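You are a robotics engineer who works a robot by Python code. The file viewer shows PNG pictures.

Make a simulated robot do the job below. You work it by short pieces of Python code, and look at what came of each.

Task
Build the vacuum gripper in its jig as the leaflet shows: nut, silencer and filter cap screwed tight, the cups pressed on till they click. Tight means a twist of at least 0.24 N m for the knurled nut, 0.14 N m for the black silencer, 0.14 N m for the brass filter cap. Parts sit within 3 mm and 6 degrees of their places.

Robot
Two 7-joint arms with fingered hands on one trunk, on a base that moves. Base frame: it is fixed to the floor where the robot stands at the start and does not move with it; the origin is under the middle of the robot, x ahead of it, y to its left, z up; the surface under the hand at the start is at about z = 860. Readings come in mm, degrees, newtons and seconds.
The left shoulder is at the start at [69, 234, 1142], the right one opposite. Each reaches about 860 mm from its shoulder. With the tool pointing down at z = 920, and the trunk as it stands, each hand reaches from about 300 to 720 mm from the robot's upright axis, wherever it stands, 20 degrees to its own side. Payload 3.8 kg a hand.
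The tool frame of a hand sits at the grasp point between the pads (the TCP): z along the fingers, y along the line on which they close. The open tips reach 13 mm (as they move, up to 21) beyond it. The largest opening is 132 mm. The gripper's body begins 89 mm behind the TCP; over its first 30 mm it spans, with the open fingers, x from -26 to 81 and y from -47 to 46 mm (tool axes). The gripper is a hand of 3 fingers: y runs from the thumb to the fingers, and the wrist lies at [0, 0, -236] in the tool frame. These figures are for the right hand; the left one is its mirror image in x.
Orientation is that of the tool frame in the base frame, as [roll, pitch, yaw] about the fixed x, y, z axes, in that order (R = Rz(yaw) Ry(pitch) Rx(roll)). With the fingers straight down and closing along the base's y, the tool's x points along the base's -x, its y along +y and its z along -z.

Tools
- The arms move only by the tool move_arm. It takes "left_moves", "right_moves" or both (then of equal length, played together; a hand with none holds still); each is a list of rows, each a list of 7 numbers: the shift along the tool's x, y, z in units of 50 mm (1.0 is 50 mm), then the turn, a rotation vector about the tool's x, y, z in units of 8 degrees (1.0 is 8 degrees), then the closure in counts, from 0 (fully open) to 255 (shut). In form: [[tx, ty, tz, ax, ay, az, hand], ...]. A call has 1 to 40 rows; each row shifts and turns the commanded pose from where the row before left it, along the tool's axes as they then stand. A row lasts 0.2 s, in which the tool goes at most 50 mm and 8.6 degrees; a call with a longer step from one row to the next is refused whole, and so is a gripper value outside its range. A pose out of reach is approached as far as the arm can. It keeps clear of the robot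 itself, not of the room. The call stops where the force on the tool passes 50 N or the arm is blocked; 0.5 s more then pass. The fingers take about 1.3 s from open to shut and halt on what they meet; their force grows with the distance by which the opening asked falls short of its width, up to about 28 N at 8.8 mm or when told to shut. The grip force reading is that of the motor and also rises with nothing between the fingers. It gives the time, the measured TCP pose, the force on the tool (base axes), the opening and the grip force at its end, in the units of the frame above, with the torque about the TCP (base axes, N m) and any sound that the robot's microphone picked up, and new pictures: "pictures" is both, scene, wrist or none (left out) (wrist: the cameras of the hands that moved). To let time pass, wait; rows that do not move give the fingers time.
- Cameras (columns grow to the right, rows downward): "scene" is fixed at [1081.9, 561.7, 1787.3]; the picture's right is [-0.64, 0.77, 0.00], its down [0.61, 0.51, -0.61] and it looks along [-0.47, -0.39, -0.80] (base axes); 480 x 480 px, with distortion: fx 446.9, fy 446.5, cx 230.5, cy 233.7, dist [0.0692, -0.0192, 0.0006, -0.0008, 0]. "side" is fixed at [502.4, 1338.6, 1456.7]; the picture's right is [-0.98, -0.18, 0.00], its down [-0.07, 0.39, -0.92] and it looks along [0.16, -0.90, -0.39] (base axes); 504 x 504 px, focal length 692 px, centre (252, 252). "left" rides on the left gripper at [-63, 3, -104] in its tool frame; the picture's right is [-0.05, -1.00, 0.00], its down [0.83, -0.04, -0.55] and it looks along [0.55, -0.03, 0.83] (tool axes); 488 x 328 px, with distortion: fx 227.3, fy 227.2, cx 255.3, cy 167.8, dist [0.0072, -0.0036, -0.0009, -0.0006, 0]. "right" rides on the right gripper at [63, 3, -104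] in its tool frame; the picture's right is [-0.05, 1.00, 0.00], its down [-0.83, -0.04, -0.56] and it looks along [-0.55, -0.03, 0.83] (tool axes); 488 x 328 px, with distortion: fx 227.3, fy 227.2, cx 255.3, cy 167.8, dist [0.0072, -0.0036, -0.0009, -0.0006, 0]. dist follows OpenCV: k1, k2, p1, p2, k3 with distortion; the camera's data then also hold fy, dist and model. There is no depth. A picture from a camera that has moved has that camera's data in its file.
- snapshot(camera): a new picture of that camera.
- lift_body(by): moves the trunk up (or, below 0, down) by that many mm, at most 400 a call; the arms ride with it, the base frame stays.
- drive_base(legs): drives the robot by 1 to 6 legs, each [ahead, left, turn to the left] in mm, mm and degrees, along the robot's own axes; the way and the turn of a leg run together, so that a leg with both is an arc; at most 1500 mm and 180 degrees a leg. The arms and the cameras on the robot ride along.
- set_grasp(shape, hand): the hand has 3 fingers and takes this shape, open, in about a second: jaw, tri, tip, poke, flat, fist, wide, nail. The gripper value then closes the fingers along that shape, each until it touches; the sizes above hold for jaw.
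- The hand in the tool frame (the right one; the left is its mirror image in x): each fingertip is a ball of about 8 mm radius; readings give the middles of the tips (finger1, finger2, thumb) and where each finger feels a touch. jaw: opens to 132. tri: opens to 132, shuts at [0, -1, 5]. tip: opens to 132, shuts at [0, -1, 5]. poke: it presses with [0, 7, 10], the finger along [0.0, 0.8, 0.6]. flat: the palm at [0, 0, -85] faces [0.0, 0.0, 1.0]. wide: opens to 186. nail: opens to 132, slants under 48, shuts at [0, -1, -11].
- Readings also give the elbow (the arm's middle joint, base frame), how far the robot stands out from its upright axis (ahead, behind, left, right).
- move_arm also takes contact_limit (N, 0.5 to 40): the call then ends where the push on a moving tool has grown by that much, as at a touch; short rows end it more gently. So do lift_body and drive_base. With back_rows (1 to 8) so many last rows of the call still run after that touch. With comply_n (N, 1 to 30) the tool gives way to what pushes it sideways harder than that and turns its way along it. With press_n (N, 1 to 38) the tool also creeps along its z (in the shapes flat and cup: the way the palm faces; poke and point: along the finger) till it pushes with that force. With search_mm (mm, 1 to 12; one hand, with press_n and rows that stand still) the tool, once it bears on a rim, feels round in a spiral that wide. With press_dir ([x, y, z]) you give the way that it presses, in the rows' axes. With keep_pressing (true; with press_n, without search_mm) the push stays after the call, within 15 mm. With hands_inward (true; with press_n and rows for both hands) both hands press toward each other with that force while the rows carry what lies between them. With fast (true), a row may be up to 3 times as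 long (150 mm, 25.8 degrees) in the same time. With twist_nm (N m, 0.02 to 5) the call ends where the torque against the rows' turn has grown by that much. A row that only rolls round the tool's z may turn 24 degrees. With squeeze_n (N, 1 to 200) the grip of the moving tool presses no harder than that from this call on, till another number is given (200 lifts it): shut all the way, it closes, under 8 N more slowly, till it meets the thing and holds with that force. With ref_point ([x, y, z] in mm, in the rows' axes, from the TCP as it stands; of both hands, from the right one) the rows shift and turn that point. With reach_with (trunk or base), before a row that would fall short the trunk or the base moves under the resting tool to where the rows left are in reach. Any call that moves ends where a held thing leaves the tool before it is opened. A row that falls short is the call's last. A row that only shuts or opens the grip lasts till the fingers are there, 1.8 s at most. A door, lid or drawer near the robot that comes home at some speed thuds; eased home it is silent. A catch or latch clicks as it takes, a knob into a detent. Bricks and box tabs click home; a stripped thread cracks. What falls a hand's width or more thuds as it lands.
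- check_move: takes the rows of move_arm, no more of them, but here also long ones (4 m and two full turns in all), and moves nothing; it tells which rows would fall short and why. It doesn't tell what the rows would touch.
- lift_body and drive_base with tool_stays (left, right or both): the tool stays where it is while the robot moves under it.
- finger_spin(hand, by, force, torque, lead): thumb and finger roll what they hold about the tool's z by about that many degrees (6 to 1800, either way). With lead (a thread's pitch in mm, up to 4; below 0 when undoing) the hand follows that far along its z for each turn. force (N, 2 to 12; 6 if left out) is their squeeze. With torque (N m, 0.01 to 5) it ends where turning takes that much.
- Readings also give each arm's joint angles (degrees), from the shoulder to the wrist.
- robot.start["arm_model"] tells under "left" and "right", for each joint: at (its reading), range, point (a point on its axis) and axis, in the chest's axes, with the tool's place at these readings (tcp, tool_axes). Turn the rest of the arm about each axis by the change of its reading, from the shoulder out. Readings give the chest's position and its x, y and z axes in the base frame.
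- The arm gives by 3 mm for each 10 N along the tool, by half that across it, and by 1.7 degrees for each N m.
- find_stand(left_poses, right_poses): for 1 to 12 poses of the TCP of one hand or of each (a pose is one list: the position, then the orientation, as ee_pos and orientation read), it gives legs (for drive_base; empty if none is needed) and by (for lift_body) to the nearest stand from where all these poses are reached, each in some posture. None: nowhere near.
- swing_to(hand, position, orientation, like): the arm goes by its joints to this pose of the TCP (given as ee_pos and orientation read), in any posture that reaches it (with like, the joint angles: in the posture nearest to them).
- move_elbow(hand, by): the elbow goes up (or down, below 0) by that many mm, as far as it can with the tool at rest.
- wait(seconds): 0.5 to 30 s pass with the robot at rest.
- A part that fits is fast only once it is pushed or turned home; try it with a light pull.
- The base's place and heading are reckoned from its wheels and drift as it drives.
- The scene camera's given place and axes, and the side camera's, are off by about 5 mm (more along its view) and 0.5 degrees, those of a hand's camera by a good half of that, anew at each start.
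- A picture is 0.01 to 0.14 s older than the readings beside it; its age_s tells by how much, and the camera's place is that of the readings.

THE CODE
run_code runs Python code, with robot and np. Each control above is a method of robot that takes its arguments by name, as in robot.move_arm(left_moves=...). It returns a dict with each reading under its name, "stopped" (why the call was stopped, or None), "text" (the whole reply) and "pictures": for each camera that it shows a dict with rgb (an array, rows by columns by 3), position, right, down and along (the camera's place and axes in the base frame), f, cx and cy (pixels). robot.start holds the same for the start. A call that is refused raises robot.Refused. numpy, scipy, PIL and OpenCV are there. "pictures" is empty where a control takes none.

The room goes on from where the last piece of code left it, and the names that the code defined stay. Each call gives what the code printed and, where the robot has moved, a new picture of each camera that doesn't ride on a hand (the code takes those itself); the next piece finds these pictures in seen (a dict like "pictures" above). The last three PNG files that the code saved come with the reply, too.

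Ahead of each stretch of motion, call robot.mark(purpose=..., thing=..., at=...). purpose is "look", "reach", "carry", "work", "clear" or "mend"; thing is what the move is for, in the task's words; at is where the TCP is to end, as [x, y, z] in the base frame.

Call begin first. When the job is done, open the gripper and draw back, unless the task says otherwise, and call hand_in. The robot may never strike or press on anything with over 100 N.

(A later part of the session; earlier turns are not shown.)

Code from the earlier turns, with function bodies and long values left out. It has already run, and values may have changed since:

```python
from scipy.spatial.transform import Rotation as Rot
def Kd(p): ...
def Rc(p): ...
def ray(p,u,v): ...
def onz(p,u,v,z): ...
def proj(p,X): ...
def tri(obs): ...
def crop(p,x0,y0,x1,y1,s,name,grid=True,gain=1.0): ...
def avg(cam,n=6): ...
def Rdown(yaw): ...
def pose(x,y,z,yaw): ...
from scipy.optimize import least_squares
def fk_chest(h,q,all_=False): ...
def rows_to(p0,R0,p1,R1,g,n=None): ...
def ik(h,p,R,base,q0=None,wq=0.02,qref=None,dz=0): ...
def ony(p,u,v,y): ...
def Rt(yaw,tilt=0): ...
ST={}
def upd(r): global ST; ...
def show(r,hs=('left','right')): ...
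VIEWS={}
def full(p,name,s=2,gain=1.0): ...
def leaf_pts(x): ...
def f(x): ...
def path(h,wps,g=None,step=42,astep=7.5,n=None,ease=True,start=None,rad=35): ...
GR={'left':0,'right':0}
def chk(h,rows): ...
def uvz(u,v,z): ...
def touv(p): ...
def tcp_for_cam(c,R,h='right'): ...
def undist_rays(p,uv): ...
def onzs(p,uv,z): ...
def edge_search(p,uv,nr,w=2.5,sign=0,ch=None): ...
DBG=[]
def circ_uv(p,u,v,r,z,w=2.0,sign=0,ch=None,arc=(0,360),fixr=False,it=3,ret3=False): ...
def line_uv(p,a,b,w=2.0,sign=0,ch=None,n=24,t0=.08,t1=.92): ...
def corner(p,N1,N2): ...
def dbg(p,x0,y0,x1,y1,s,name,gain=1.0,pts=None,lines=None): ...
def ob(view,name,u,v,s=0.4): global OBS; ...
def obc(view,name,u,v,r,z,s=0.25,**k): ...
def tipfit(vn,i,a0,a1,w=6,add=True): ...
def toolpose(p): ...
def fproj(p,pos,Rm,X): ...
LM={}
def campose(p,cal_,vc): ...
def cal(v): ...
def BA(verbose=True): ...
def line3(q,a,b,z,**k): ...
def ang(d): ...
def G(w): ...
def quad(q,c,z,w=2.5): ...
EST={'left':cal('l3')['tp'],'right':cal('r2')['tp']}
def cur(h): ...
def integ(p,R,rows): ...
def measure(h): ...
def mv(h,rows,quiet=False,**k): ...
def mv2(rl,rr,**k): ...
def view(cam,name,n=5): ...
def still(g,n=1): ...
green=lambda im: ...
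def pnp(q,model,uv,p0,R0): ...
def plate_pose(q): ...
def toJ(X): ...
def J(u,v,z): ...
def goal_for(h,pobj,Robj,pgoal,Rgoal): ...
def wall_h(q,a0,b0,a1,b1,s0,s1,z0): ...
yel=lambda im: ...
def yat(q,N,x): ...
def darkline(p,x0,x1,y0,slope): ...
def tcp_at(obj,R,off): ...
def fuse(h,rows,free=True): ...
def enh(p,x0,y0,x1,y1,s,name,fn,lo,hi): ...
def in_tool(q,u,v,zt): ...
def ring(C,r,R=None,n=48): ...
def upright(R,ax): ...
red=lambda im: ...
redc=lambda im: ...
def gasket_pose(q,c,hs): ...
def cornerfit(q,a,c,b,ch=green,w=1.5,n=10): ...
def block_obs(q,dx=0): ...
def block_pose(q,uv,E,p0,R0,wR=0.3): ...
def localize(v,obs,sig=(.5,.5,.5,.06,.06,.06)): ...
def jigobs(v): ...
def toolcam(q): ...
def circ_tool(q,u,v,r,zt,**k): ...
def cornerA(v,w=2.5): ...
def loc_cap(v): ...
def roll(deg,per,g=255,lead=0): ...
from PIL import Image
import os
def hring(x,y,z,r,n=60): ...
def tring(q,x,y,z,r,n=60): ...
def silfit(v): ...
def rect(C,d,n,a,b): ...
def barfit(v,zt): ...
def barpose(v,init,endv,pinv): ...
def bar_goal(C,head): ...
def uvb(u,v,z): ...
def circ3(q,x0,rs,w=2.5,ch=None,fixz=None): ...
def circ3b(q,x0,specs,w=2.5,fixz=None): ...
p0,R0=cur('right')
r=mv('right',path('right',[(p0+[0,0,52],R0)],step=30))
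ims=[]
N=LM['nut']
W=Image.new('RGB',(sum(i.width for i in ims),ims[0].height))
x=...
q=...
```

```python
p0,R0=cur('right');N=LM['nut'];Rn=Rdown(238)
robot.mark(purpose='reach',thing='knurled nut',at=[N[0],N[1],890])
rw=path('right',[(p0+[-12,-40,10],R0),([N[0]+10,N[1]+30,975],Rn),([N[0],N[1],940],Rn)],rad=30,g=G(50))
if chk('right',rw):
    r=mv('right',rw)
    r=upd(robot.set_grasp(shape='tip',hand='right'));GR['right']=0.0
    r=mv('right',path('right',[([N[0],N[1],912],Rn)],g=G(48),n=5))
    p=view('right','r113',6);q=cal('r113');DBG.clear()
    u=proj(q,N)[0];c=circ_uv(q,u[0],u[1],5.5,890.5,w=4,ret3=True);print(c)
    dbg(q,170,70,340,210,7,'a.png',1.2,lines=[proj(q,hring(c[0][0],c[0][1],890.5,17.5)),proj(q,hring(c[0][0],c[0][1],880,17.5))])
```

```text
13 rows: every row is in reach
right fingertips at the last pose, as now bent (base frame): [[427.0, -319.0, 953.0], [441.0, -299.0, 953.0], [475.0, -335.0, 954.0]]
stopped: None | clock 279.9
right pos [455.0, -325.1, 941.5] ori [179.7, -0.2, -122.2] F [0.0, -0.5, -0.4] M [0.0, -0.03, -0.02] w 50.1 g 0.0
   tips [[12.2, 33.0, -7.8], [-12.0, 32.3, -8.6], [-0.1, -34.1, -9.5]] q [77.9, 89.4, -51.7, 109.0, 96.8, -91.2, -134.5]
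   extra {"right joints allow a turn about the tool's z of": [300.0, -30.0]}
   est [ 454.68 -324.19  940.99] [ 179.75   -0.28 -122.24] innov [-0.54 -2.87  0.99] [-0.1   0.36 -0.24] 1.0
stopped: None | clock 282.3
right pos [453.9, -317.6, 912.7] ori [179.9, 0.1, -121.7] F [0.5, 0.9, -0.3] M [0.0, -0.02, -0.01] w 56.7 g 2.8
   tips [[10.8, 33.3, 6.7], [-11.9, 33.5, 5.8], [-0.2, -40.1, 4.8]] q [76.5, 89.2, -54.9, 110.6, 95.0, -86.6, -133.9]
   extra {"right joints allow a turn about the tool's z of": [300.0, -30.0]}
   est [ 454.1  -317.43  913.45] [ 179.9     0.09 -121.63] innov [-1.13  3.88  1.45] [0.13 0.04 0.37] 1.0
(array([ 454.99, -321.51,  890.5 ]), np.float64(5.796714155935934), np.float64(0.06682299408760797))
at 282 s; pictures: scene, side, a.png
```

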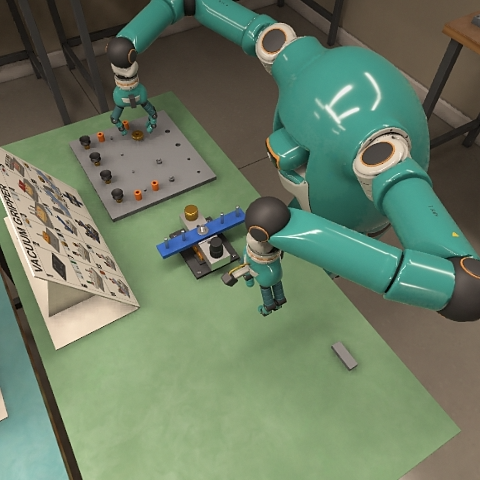

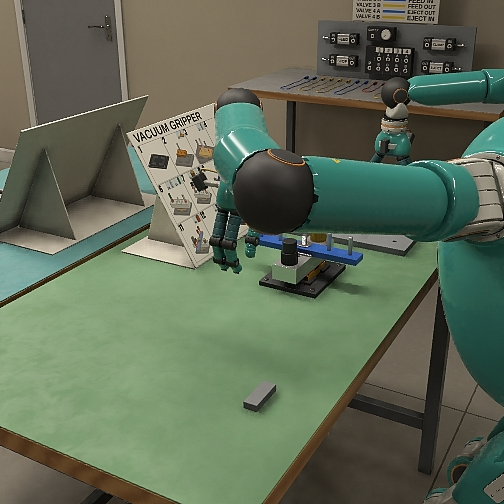

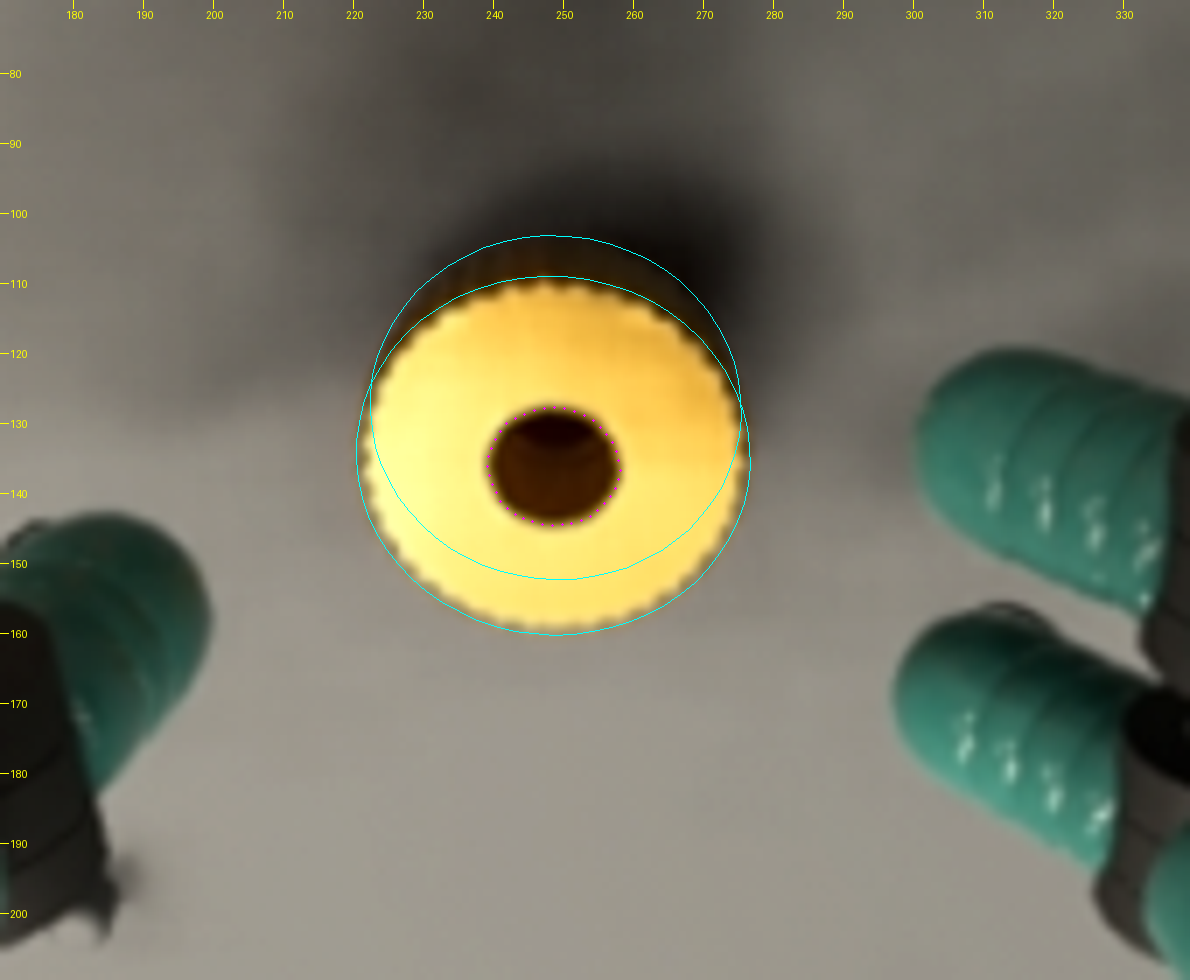

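```python
Nc=np.array([455.0,-321.5,890.5]);T=Nc-Rn.apply([0,0.2,0])
r=mv('right',path('right',[([T[0],T[1],903],Rn),([T[0],T[1],890.5],Rn)],g=G(46),step=7,rad=4)+still(G(46),1))
p=view('right','r114',6);q=cal('r114');DBG.clear()
zt=q['tp'][0][2]-890.5
u=proj(q,Nc)[0];c=circ_tool(q,u[0],u[1],5.8,zt,w=4);print(c)
dbg(q,170,90,340,210,7,'a.png',1.2)
```

```text
stopped: None | clock 283.7
right pos [455.6, -322.5, 890.6] ori [-179.5, -0.2, -122.3] F [0.6, 0.2, 1.0] M [0.01, 0.01, 0.0] w 46.9 g 0.1
   tips [[11.4, 31.4, 5.0], [-12.3, 30.6, 5.5], [0.3, -32.6, 4.4]] q [74.3, 88.2, -55.8, 109.9, 92.4, -83.9, -133.7]
   extra {"right joints allow a turn about the tool's z of": [300.0, -30.0]}
   est [ 455.47 -321.56  890.39] [-179.75   -0.11 -122.15] innov [ 0.55  0.08 -0.2 ] [-0.41 -0.27 -0.27] 0.55
(array([ 0.18,  1.39, -0.11]), np.float64(5.834627306172793), np.float64(0.009613160288751274))
at 284 s; pictures: scene, side, a.png
```

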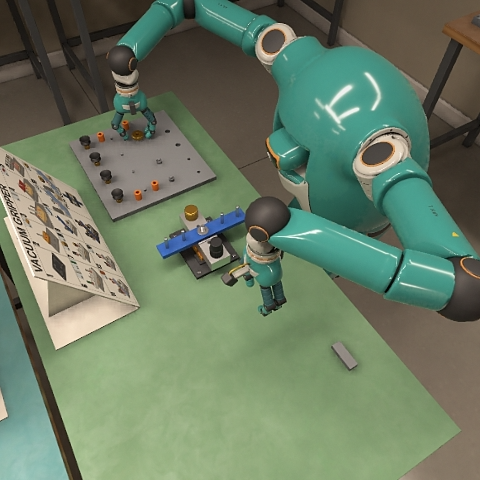

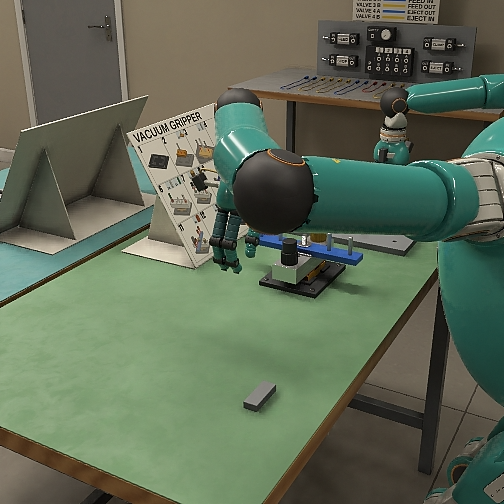

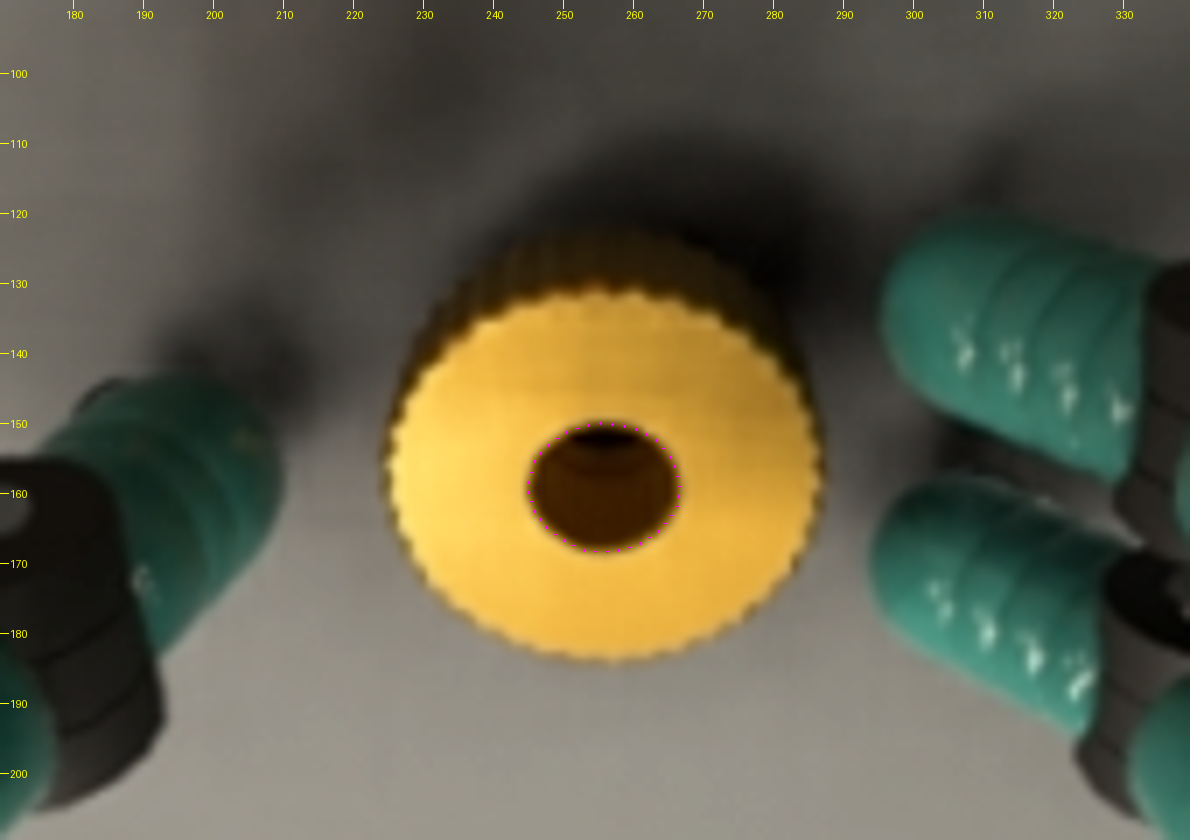

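```python
r=mv('right',[[0,1.2/50,0,0,0,0,G(46)]]+still(255,3),squeeze_n=12)
p=view('right','r115',4);q=cal('r115');DBG.clear();print(circ_tool(q,254,159,5.8,0,w=4))
robot.mark(purpose='carry',thing='knurled nut',at=[618.5,93.5,962])
r=mv('right',[[0,0,-4/50,0,0,0,255],[0,0,-8/50,0,0,0,255],[0,0,-12/50,0,0,0,255]])
p=view('right','r116',6);q=cal('r116');DBG.clear();print(circ_tool(q,254,159,5.8,0,w=4))
dbg(q,170,90,340,210,7,'a.png',1.2)
p=view('scene','c116',8);crop(p,115,110,160,150,20,'c.png',gain=1.3)
```

```text
stopped: None | clock 285.6
right pos [454.5, -322.0, 890.2] ori [-179.5, -0.2, -122.4] F [-0.1, -1.4, -0.2] M [-0.01, -0.01, 0.01] w 26.1 g 12.2
   tips [[11.8, 21.1, 4.9], [-11.8, 20.4, 4.6], [0.7, -20.9, 4.0]] q [74.2, 88.3, -55.8, 110.3, 92.4, -83.9, -133.5]
   extra {'left_mean force': [-0.14, -0.05, 0.07], 'right_mean force': [-0.17, 0.17, 0.1], 'right_touch': [[8.4, 16.3, 4.7], [-8.4, 15.1, 4.8], [-0.3, -15.0, 4.1]], "right joints allow a turn about the tool's z of": [300.0, -30.0]}
   est [ 454.61 -321.21  890.32] [-179.69   -0.12 -122.2 ] innov [ 0.44 -0.81 -0.2 ] [-0.13 -0.14 -0.14] 0.35
(array([0.32, 1.18, 0.  ]), np.float64(5.859535206541906), np.float64(0.10000756100901077))
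stopped: None | clock 286.6
right pos [455.9, -323.6, 915.3] ori [-179.5, -0.2, -122.3] F [-0.7, -1.4, -0.8] M [0.0, 0.03, -0.05] w 26.1 g 11.9
   tips [[11.8, 21.1, 4.9], [-11.8, 20.4, 4.6], [0.7, -20.9, 4.0]] q [76.2, 89.3, -54.2, 110.3, 94.7, -86.8, -133.8]
   extra {'right_touch': [[7.9, 16.1, 4.8], [-8.2, 14.6, 4.7], [-0.7, -15.8, 3.5]], "right joints allow a turn about the tool's z of": [300.0, -30.0]}
   est [ 455.09 -321.86  914.75] [-179.62   -0.11 -122.22] innov [ 1.01 -1.39  0.79] [-0.05 -0.11 -0.04] 0.55
(array([0.45, 1.07, 0.  ]), np.float64(5.847157552582807), np.float64(0.11954588663387014))
at 287 s; pictures: scene, side, a.png, c.png
```

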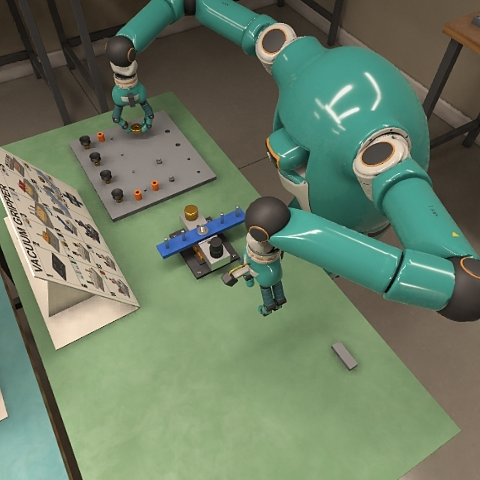

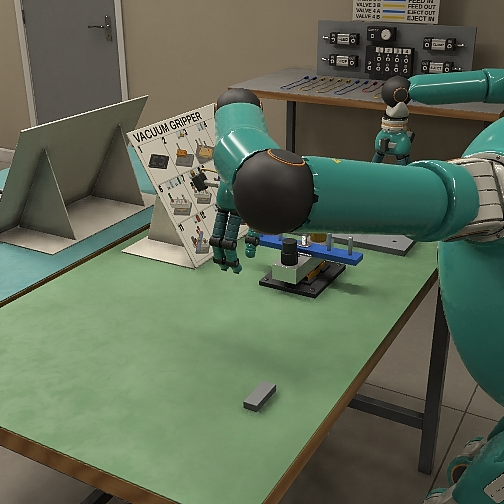

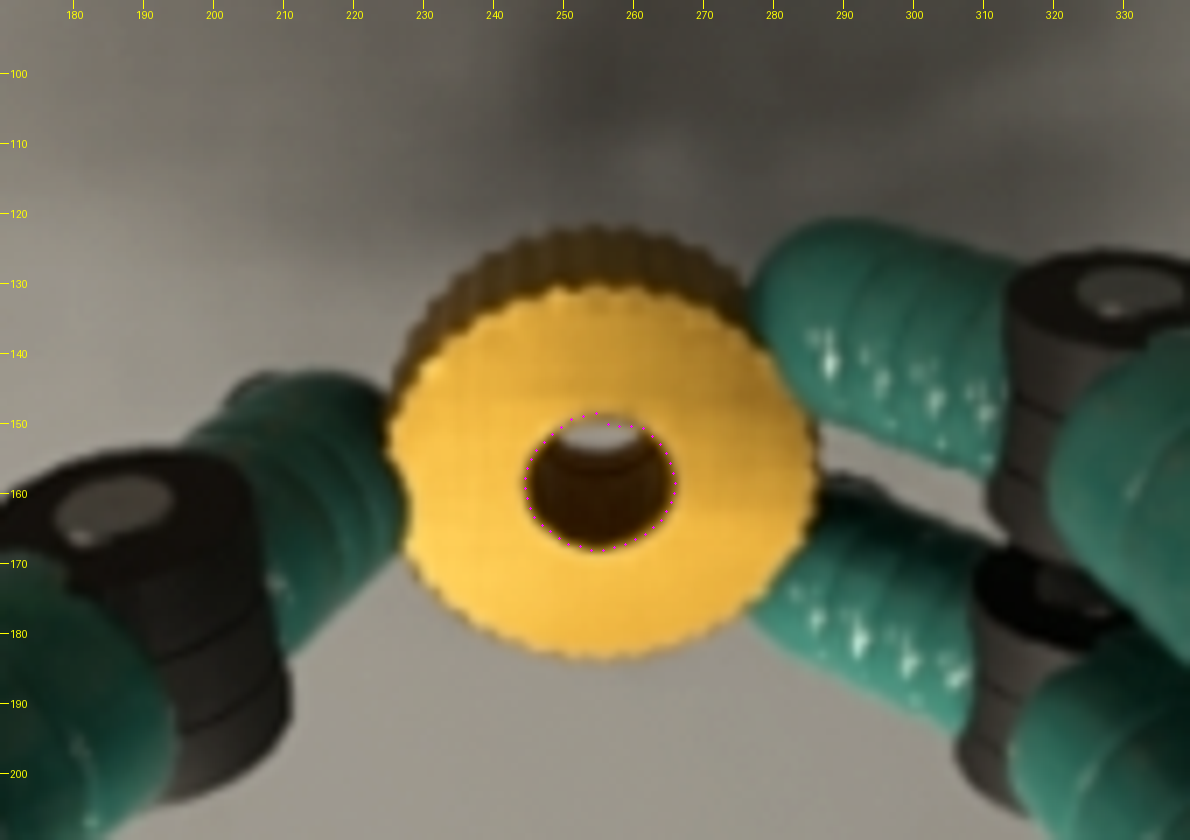

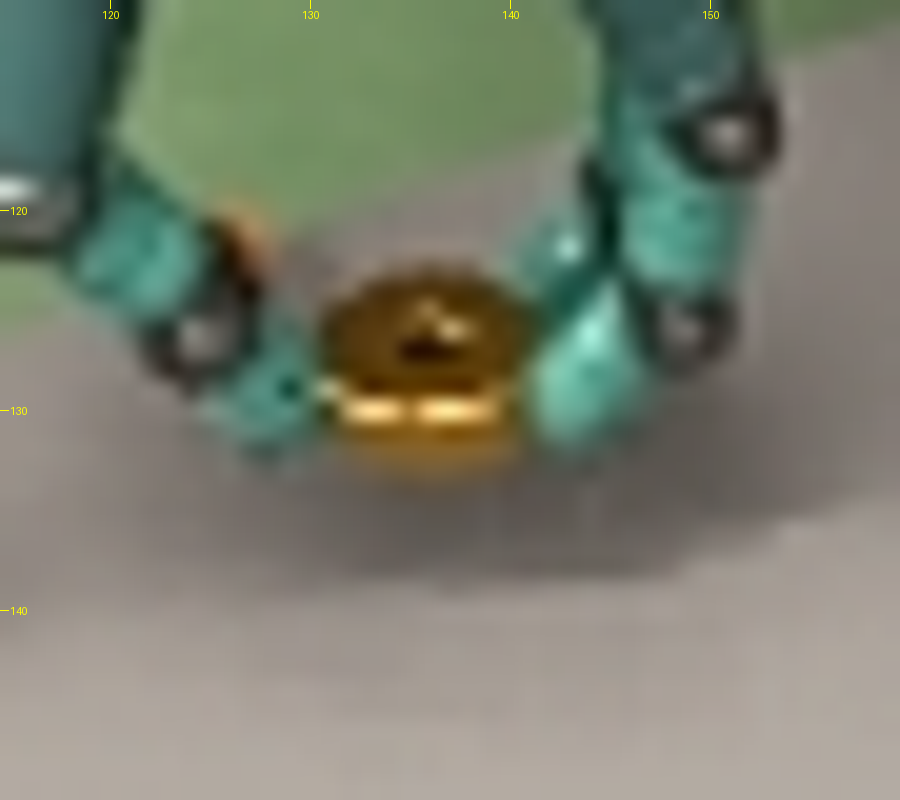

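```python
p0,R0=cur('right');Rg=Rdown(305);offn=np.array([0.45,1.07,0]);STUD=np.array([618.5,93.5,951.7])
T=STUD-Rg.apply(offn);T[2]=973
rw=path('right',[([p0[0]+5,p0[1]+25,965],Rdown(241)),([p0[0]+60,p0[1]+160,1000],Rdown(266)),([T[0],T[1],1000],Rg),(T,Rg)],rad=25,step=36)
if chk('right',rw):
    r=mv('right',rw)
    p=view('right','r117',6);q=cal('r117');DBG.clear()
    c=circ_tool(q,255,159,5.8,0,w=3);print(c)
    dbg(q,0,0,488,328,3,'a.png',1.0,pts=[proj(q,LM[k])[0] for k in ('jA','jB','jC','jD')])
    dbg(q,210,100,300,190,11,'b.png',1.2,lines=[proj(q,hring(618.5,93.5,951.7,4)),proj(q,hring(618.5,93.5,933,13.5))])
```

```text
16 rows: every row is in reach
right fingertips at the last pose, as now bent (base frame): [[609.0, 72.0, 968.0], [596.0, 92.0, 968.0], [636.0, 106.0, 969.0]]
stopped: None | clock 290.2
right pos [620.2, 94.7, 972.8] ori [-179.9, 0.3, -55.3] F [-0.2, -0.5, 0.0] M [-0.01, 0.01, -0.01] w 26.0 g 12.2
   tips [[11.8, 21.1, 4.9], [-11.8, 20.4, 4.6], [0.7, -20.9, 4.0]] q [111.5, 23.8, -65.4, 91.2, 93.3, -98.4, -150.0]
   extra {'right_touch': [[8.1, 15.1, 5.1], [-8.7, 15.1, 5.0], [0.0, -14.8, 4.2]], "right joints allow a turn about the tool's z of": [320.0, -20.0]}
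   est [619.27  94.31 972.94] [-179.95    0.3   -55.28] innov [ 0.16 -0.19 -0.06] [ 0.3   0.15 -0.32] 0.9
(array([0.92, 0.98, 0.  ]), np.float64(5.700069403664632), np.float64(0.2161041884249199))
at 290 s; pictures: scene, side, a.png, b.png
```

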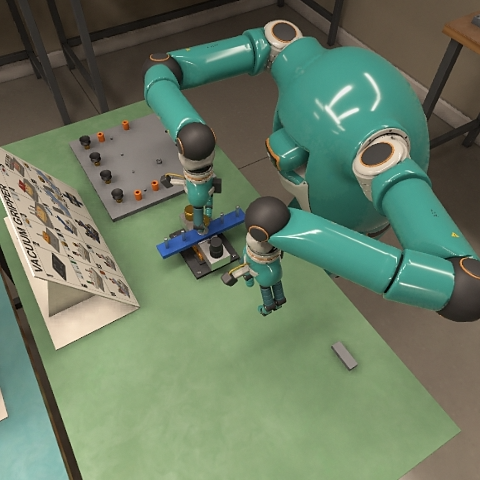

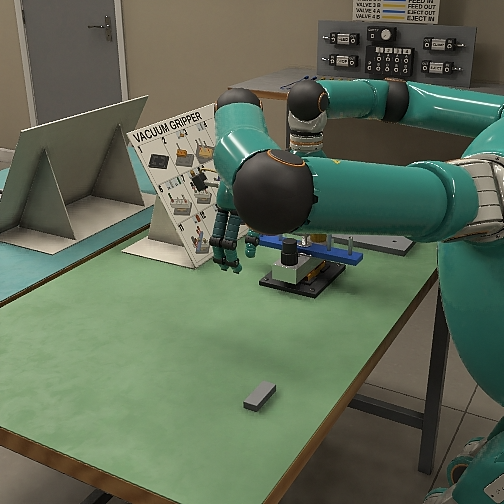

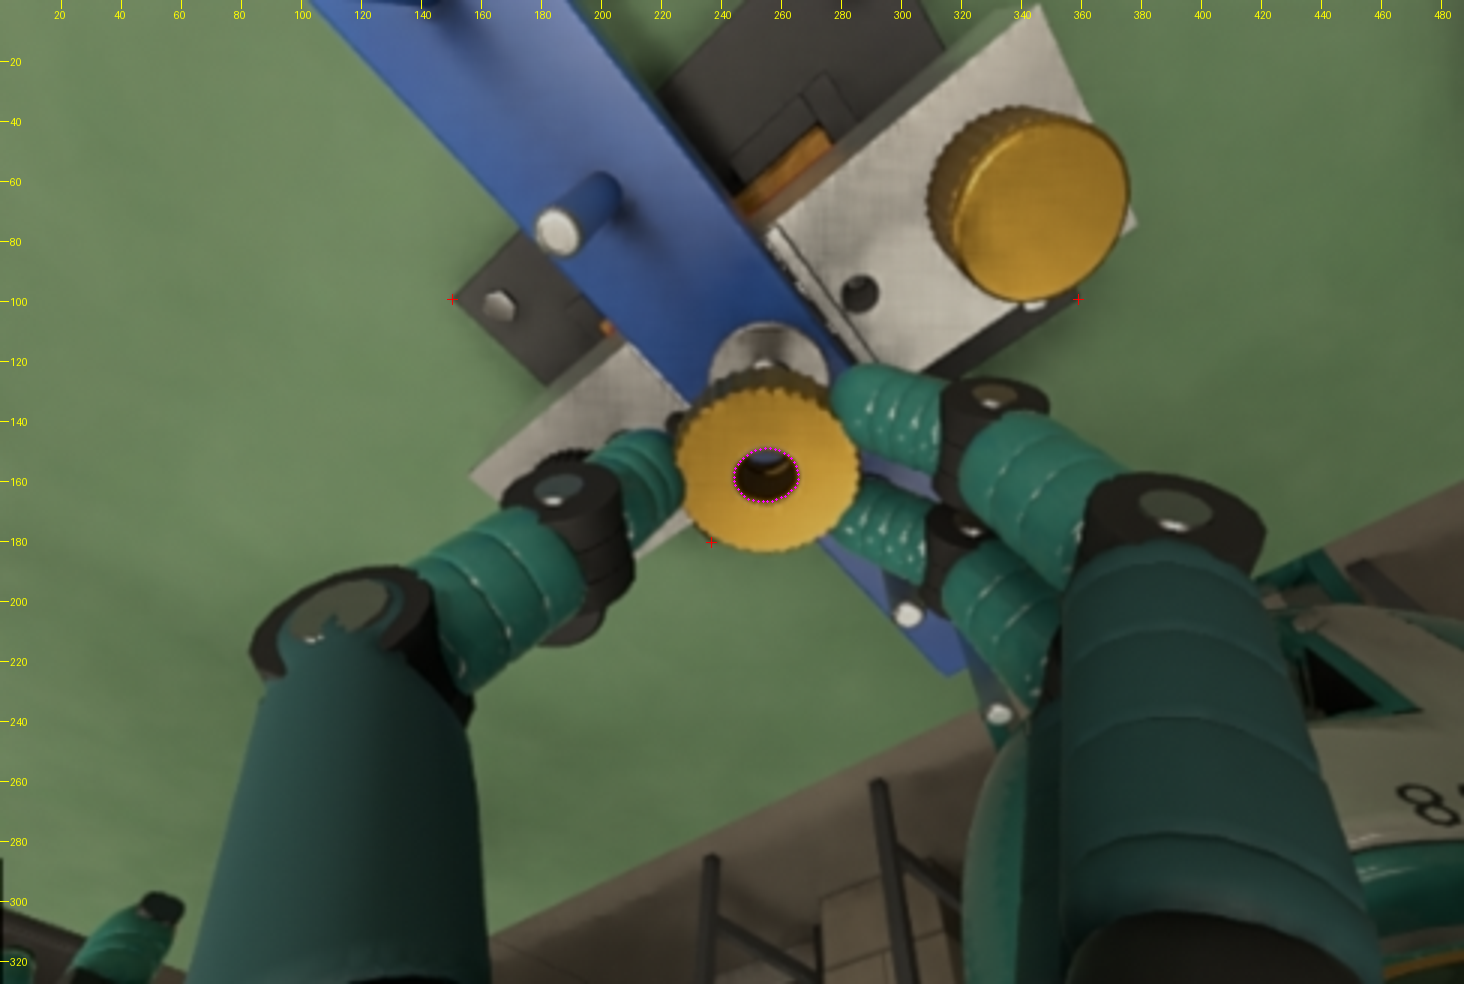

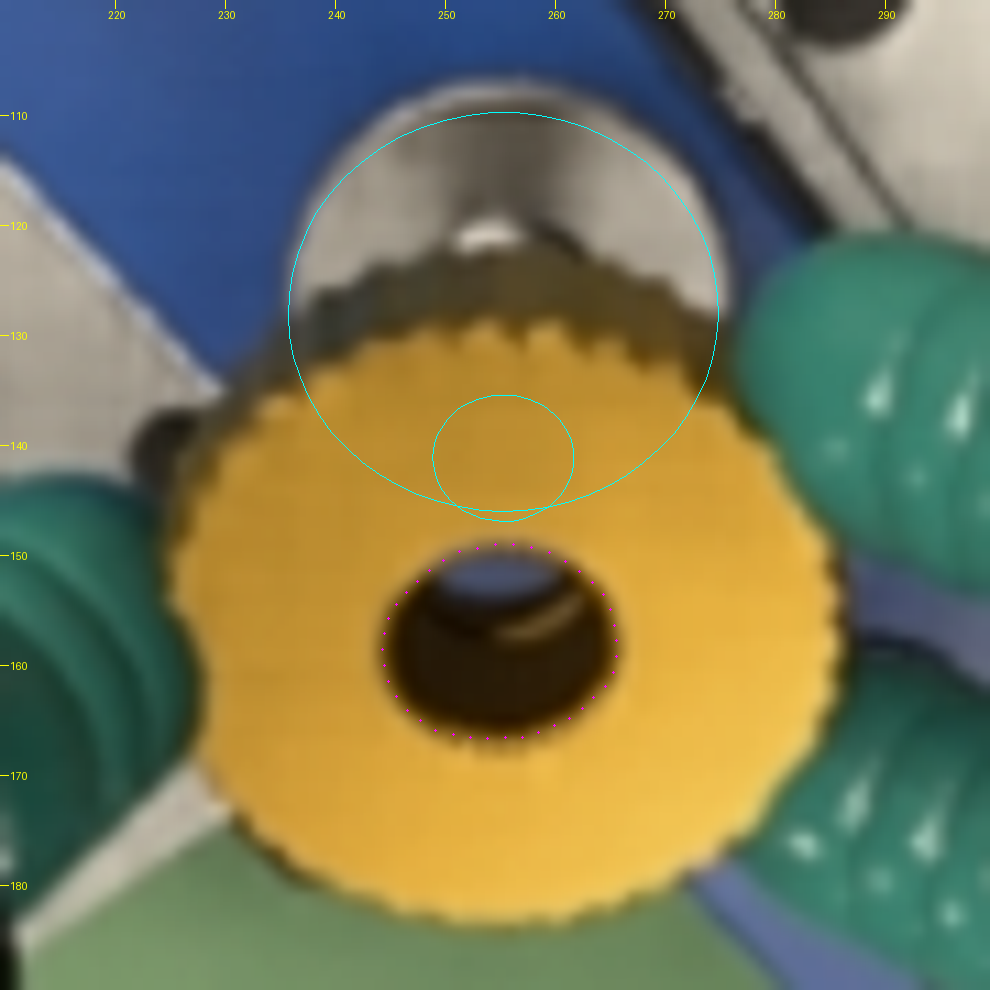

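```python
def pins_fit(v,guess,z0=965):
    q=cal(v);pu={}
    for k,(u,w) in guess.items(): pu[k]=circ_uv(q,u,w,3.2,z0,w=2)[0]
    S={'p1':-94.8,'p2':-51.7,'p3':51.7,'p4':94.8}
    def f(x):
        d=np.array([np.cos(np.radians(x[3])),np.sin(np.radians(x[3])),0])
        return np.concatenate([proj(q,x[:3]+S[k]*d)[0]-pu[k] for k in pu])
    s=least_squares(f,[618.7,94.2,z0,-19.6]);print(v,'bar centre',s.x.round(2),'res',s.fun.round(2));return s.x
DBG.clear()
b108=pins_fit('r108',dict(p2=(337.7,92),p3=(193,220.5),p4=(156,253.5)))
b112=pins_fit('r112',dict(p1=(399,4),p2=(320.3,80),p4=(167.7,224.5)))
b117=pins_fit('r117',dict(p3=(185.3,76.7),p2=(302,204.5),p1=(332.5,237.7)))
q=cal('r112');print('stud 112',circ_uv(q,250.7,134.5,3.9,951.7+b112[2]-965,w=2,ret3=True),'washer',circ_uv(q,250,122,13.5,932+b112[2]-965,w=2,ret3=True))
q=cal('r117');print('washer 117',circ_uv(q,255.5,126,13.5,931+b117[2]-965,w=2.5,arc=(305-70,305+70),fixr=True,ret3=True))
T_,R=q['tp'];print('nut',T_+R.apply([.7,1.0,15]))
```

```text
r108 bar centre [618.52  94.2  965.1  -19.54] res [-0.03 -0.03  0.17  0.11 -0.14 -0.08]
r112 bar centre [618.78  93.58 965.87 -19.33] res [ 0.18 -0.16 -0.27  0.34  0.09 -0.23]
r117 bar centre [619.26  93.43 966.35 -19.39] res [ 0.02  0.   -0.1  -0.05  0.08  0.05]
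stud 112 (array([618.77,  92.56, 952.57]), np.float64(4.039381896159047), np.float64(0.1252995422358602)) washer (array([619.05,  92.26, 932.87]), np.float64(13.53854276095712), np.float64(0.09040791654005177))
washer 117 (array([619.27,  92.08, 932.35]), np.float64(13.499669655284903), np.float64(0.28946279395008734))
nut [618.81  93.23 957.94]
at 290 s; pictures: none, as the robot has not moved
```

```python
p0,R0=cur('right');sh=R0.inv().apply([0.3,-0.8,-2.0])
r=mv('right',[[*(sh/50),0,0,0,255]]+[[0,0,1.7/50,0,0,0,255]]*12,contact_limit=2.5)
p=view('right','r118',6);q=cal('r118');DBG.clear()
c=circ_tool(q,255,159,5.8,0,w=3);print(c)
dbg(q,130,50,380,260,5,'a.png',1.2)
```

```text
stopped: stopped in row 13 (right hand): the force on the tool changed by as much as was asked; the commanded pose now lies on the row's line, as far along as the tool got | clock 293.5
right pos [619.1, 94.0, 953.7] ori [-179.9, 0.4, -54.9] F [0.4, 0.0, 0.7] M [-0.05, 0.04, -0.01] w 26.1 g 12.3
   tips [[12.6, 19.2, 5.3], [-11.8, 20.4, 4.6], [-0.3, -22.2, 4.3]] q [109.6, 23.6, -66.5, 91.9, 91.5, -97.1, -150.3]
   extra {'right_touch': [[8.0, 15.3, 4.6], [-8.9, 14.2, 4.6], [-0.1, -15.8, 4.8]], "right joints allow a turn about the tool's z of": [320.0, -20.0], 'stopped in row 13 (right hand)': "the force on the tool changed by as much as was asked; the commanded pose now lies on the row's line, as far along as the tool got"}
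   est [618.65  94.3  953.6 ] [-179.9     0.36  -54.87] innov [-0.87  0.7   3.06] [ 0.08 -0.01  0.41] 1.0
(array([0.41, 0.86, 0.  ]), np.float64(5.31659974750772), np.float64(0.31733878797110765))
at 293 s; pictures: scene, side, a.png
```

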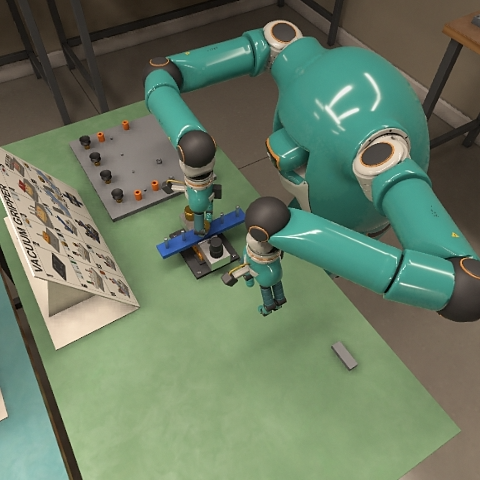

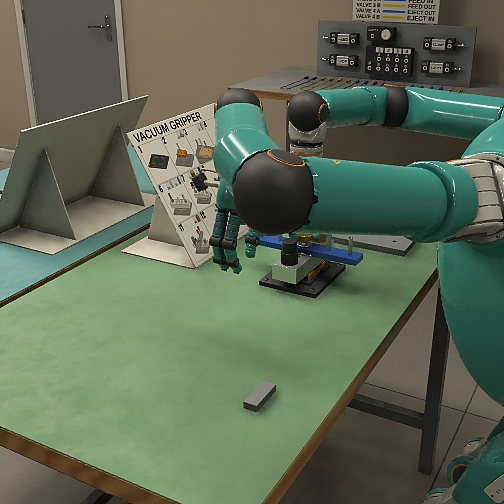

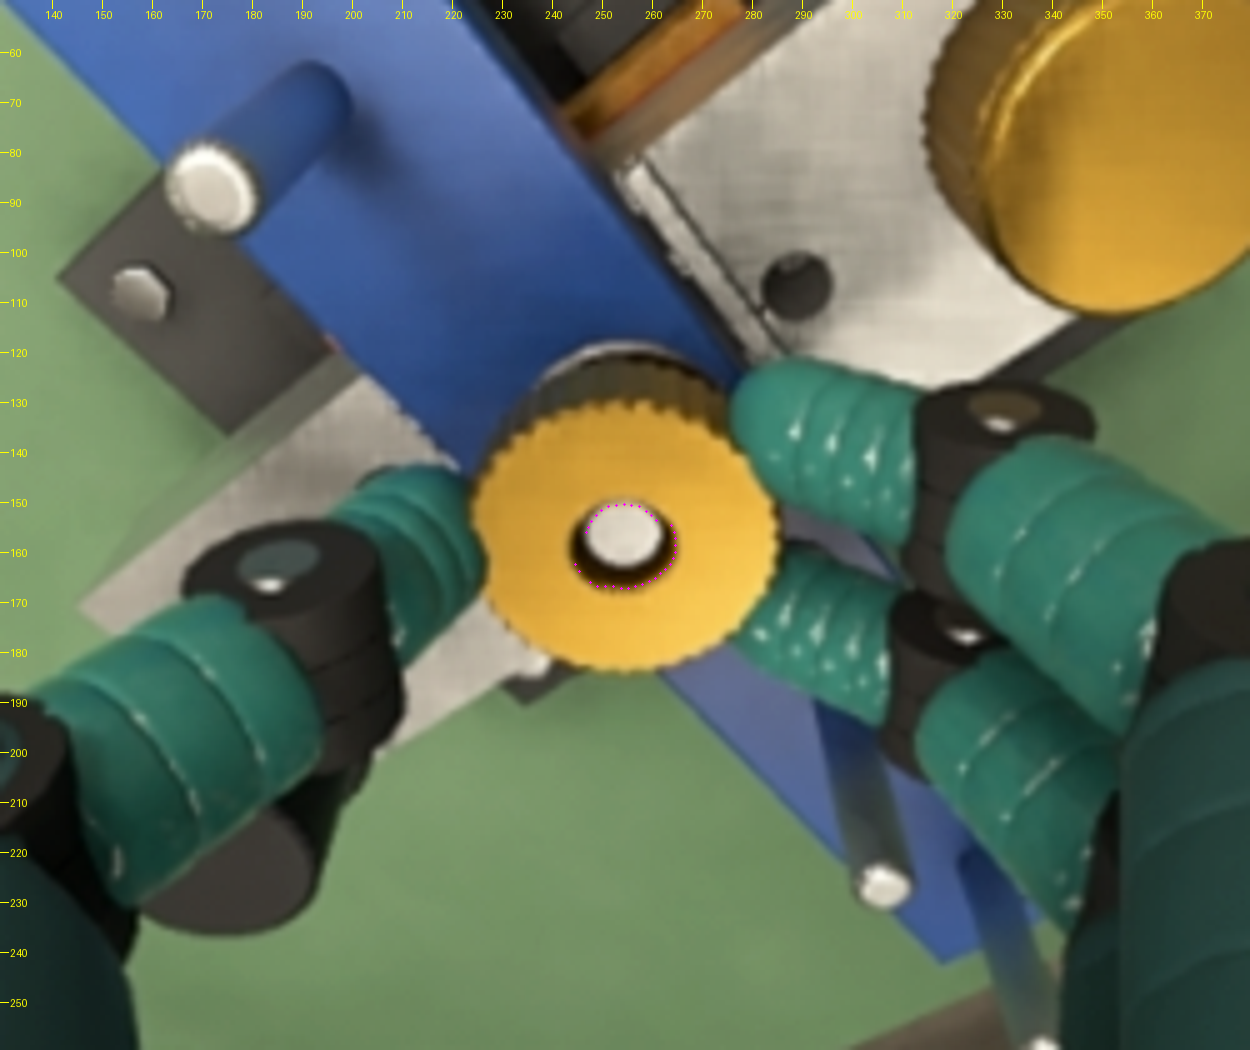

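```python
robot.mark(purpose='work',thing='knurled nut',at=[618.7,94,949])
r=upd(robot.finger_spin(hand='right',by=120,force=6,torque=0.1,lead=1.5));print(r['text'])
p=view('right','r119',6);q=cal('r119');DBG.clear()
dbg(q,130,50,380,260,5,'a.png',1.2)
```

```text
clock: 301.3
left_ee_pos: [699.9, 319.0, 997.0]
left_orientation: [-179.7, -0.2, 160.3]
left_ft_force: [0.1, 0.0, -0.6]
left_mean force: [0.02, 0.05, 0.07]
left_moment: [0.02, 0.02, 0.0]
left_gripper_width: 43.3
left_grip_force: 0.1
left_shape: jaw
left_fingertips: [[-12.3, 29.1, 5.3], [11.6, 29.9, 5.0], [-0.4, -32.3, 5.5]]
left_joint angles: [82.4, 98.7, -47.3, 124.4, -72.7, 93.3, -33.0]
left_elbow: [606.0, 603.7, 1205.2]
right_ee_pos: [618.7, 94.1, 953.0]
right_orientation: [179.5, 0.1, -175.0]
right_ft_force: [-0.2, -0.7, 0.4]
right_mean force: [0.26, -0.39, 0.34]
right_moment: [-0.01, 0.01, -0.03]
right_gripper_width: 35.2
right_grip_force: 0.1
right_shape: tip
right_fingertips: [[11.7, 25.9, 5.4], [-11.6, 26.6, 5.0], [0.0, -27.1, 3.6]]
right_joint angles: [102.0, 19.5, -56.5, 92.1, 83.0, -106.7, -30.5]
right_elbow: [471.1, -149.8, 1105.0]
trunk travel left (down, up): [-428.0, 54.0]
robot x, y, heading: [211.3, 198.4, -27.1]
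stands out: [468.0, 280.0, 609.0, 304.0]
chest position: [233.8, 189.9, 1131.4]
chest axes: [[0.8408, -0.425, -0.3354], [0.4511, 0.8925, 0.0], [0.2993, -0.1513, 0.9421]]
fingers rolled: 120.0
strokes: 2
at 301 s; pictures: scene, side, a.png
```

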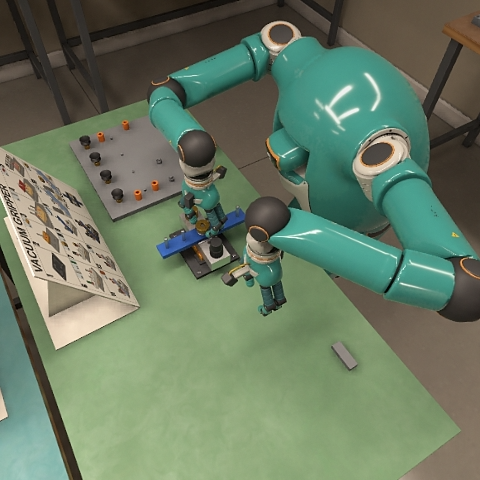

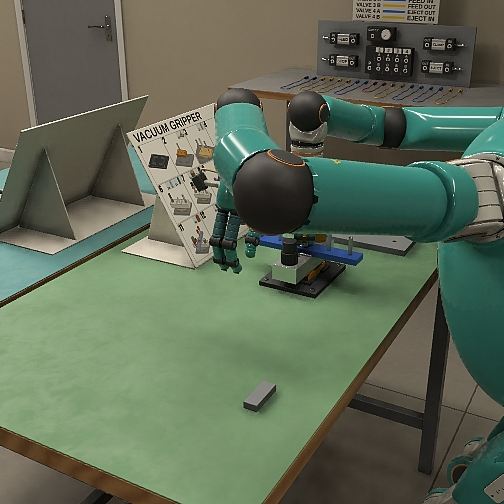

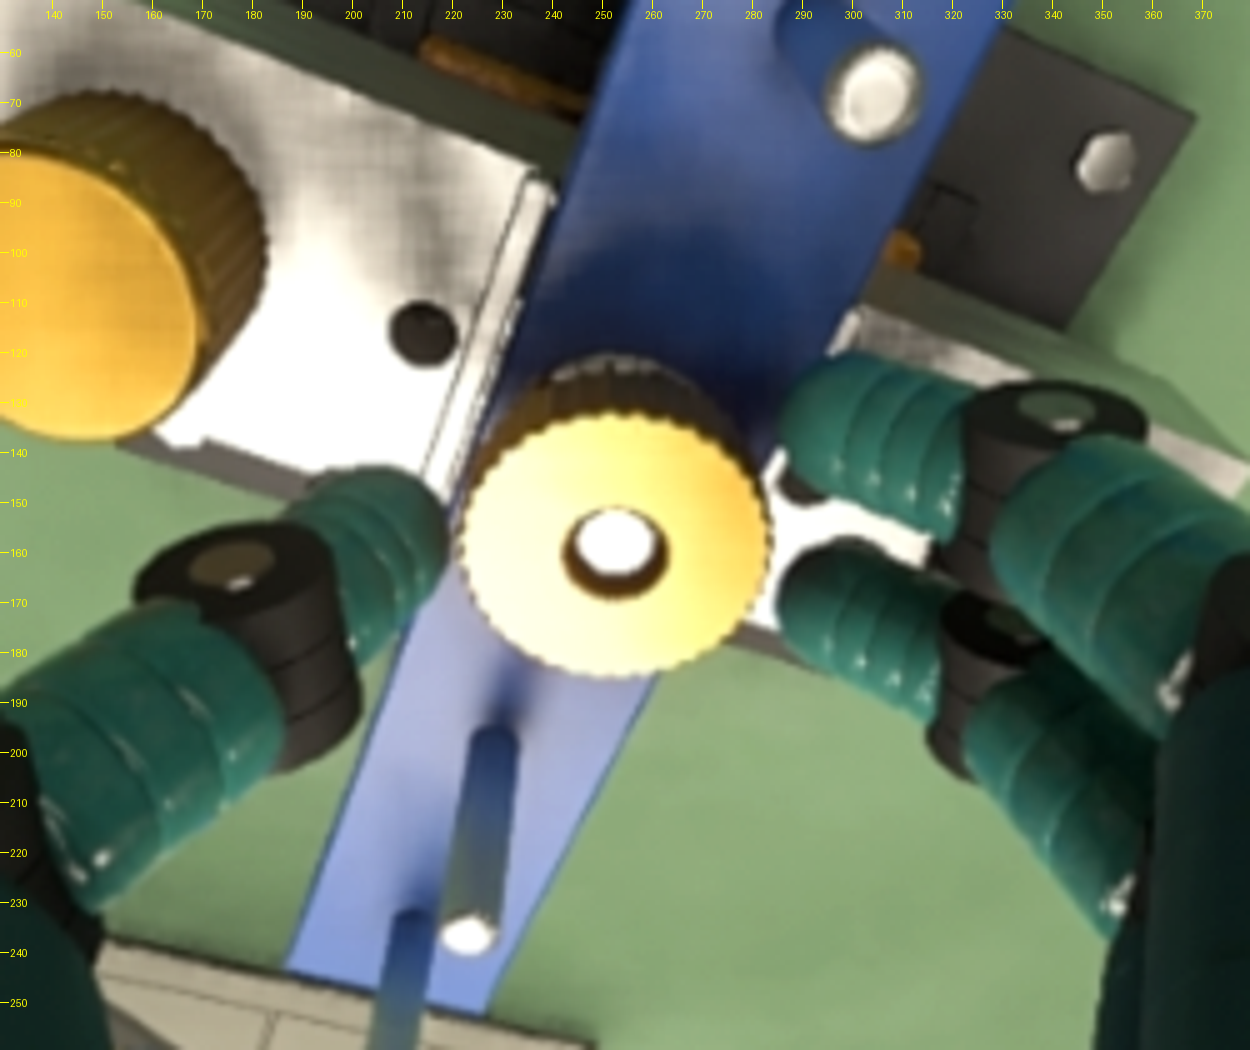

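```python
def on_x(q,u,v,xt):
    T_,R=q['tp'];o,r_=ray(q,u,v);o=R.inv().apply(o-T_);r_=R.inv().apply(r_);return (o+r_*(xt-o[0])/r_[0]).round(1)
for v,f1,th in (('r118',(330.5,131),(185,161.8)),('r119',(341,131),(176,162))):
    q=cal(v)
    for hw in (8,10,11): print(v,hw,on_x(q,*f1,12+hw),on_x(q,*th,hw))
q=cal('r119')
print('disc edges',[on_x(q,u,131,22) for u in (322.5,358.5)],[on_x(q,u,164,10) for u in (157,196)])
b119=pins_fit('r119',dict(p2=(304.3,68.3),p3=(223,236.5),p4=(200,275)))
b118=pins_fit('r118',dict(p3=(171.8,87.3),p2=(305.8,226.7),p1=(338,260)))
dbg(q,0,0,488,328,3,'a.png',1.4)
```

```text
r118 8 [ 20.   36.4 -10.1] [  8.  -32.6 -12.6]
r118 10 [ 22.   34.9 -14.3] [ 10.  -31.3 -15.9]
r118 11 [ 23.   34.2 -16.5] [ 11.  -30.7 -17.5]
r119 8 [ 20.   41.  -10.6] [  8.  -37.  -12.5]
r119 10 [ 22.   39.3 -14.8] [ 10.  -35.6 -15.7]
r119 11 [ 23.   38.5 -16.9] [ 11.  -34.9 -17.4]
disc edges [array([ 22. ,  31.5, -14. ]), array([ 22. ,  46.6, -15.5])] [array([ 10. , -44.1, -16.9]), array([ 10. , -25.7, -18.1])]
r119 bar centre [619.59  93.8  967.57 100.03] res [ 0.49  0.1  -2.71 -0.09  2.22 -0.09]
r118 bar centre [619.33  94.07 965.52 -19.31] res [ 0.18  0.03 -0.94 -0.71  0.76  0.75]
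at 301 s; pictures: a.png
```

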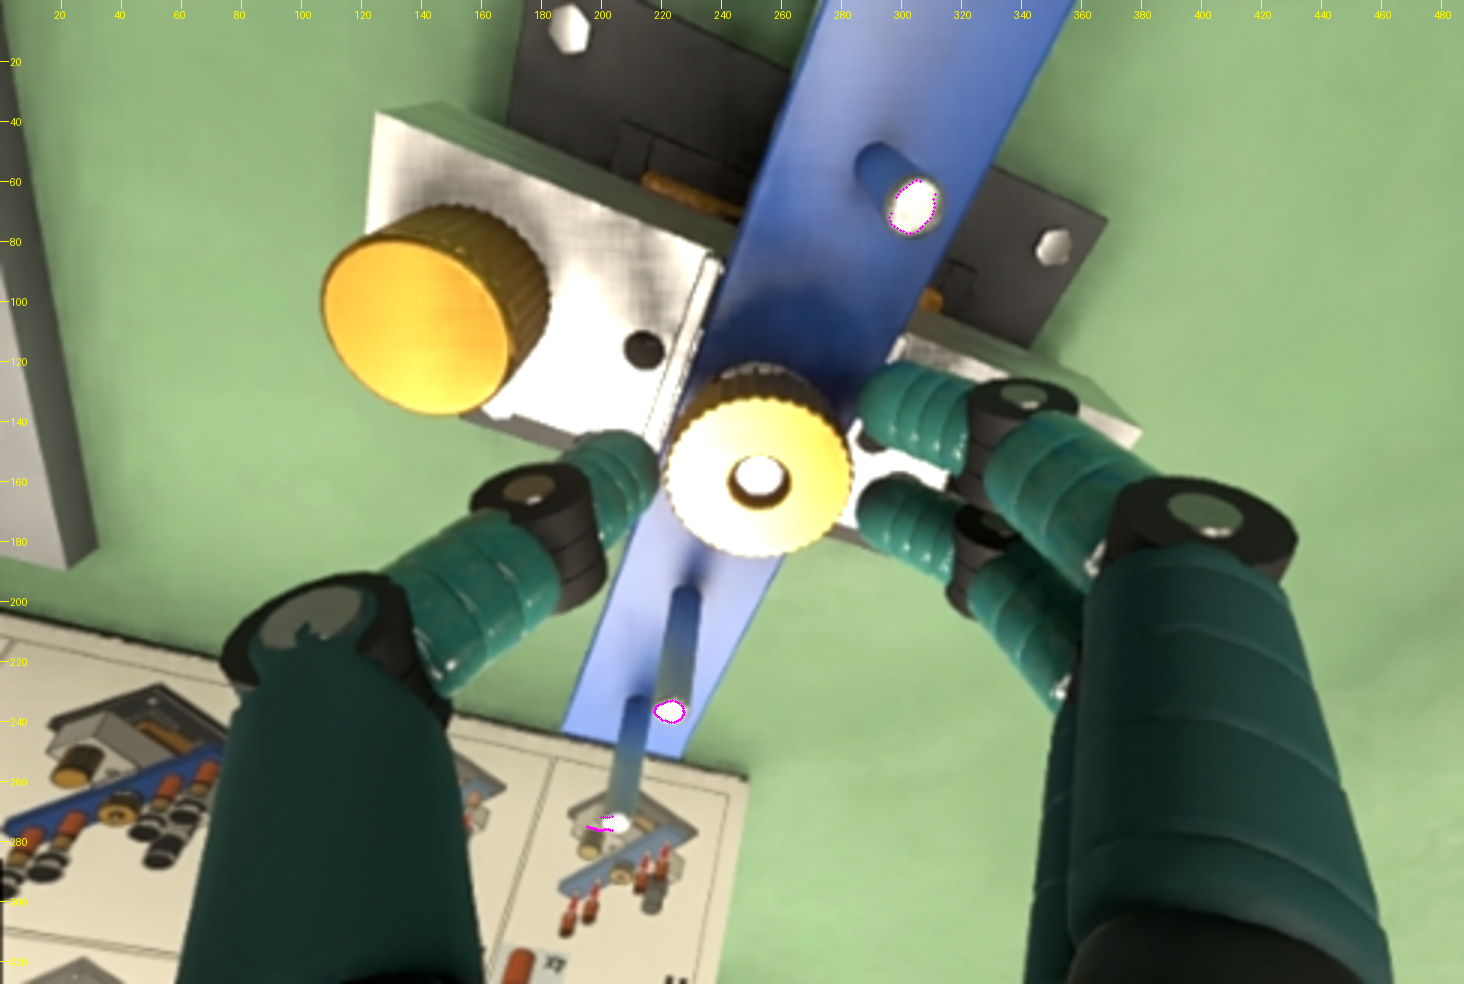

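```python
pv=VIEWS['r119']
Rm=Rot.from_euler('xyz',ST['right_orientation'],degrees=True)
EST['right']=(np.array([618.4,94.3,953.0]),Rm);pv['_tp']=(EST['right'][0].copy(),Rm);GR['right']=G(35)
q=cal('r119');print(q['tp'][0],q['tp'][1].as_euler('xyz',degrees=True))
b119=pins_fit('r119',dict(p2=(304.3,68.3),p3=(223,236.5),p4=(204.7,274)))
for hw in (9,10,11): print(hw,on_x(q,401,170.5,12+hw),on_x(q,103,205.5,hw+1))
print(on_x(q,372,172,22),on_x(q,432,178,22))
print(circ_tool(q,252.5,160,5.8,0,w=3),circ_tool(q,252.5,158.3,4,1.5,w=2))
```

```text
[618.4  94.3 953. ] [ 179.5    0.1 -175. ]
r119 bar centre [617.34  94.76 966.44 -19.39] res [-0.03  0.01  0.19 -0.14 -0.15  0.15]
9 [ 21.   49.7 -44.4] [ 10.  -54.1 -44.2]
10 [ 22.   48.7 -45.8] [ 11.  -53.  -45.4]
11 [ 23.   47.7 -47.2] [ 12.  -52.  -46.5]
[ 22.   39.4 -46. ] [ 22.   55.6 -50.3]
(array([-0.7, -0.4,  0. ]), np.float64(5.766904727657547), np.float64(0.13234068424833584)) (array([-0.  , -0.35,  1.5 ]), np.float64(4.004206886635703), np.float64(0.11059799361515993))
at 301 s; pictures: none, as the robot has not moved
```

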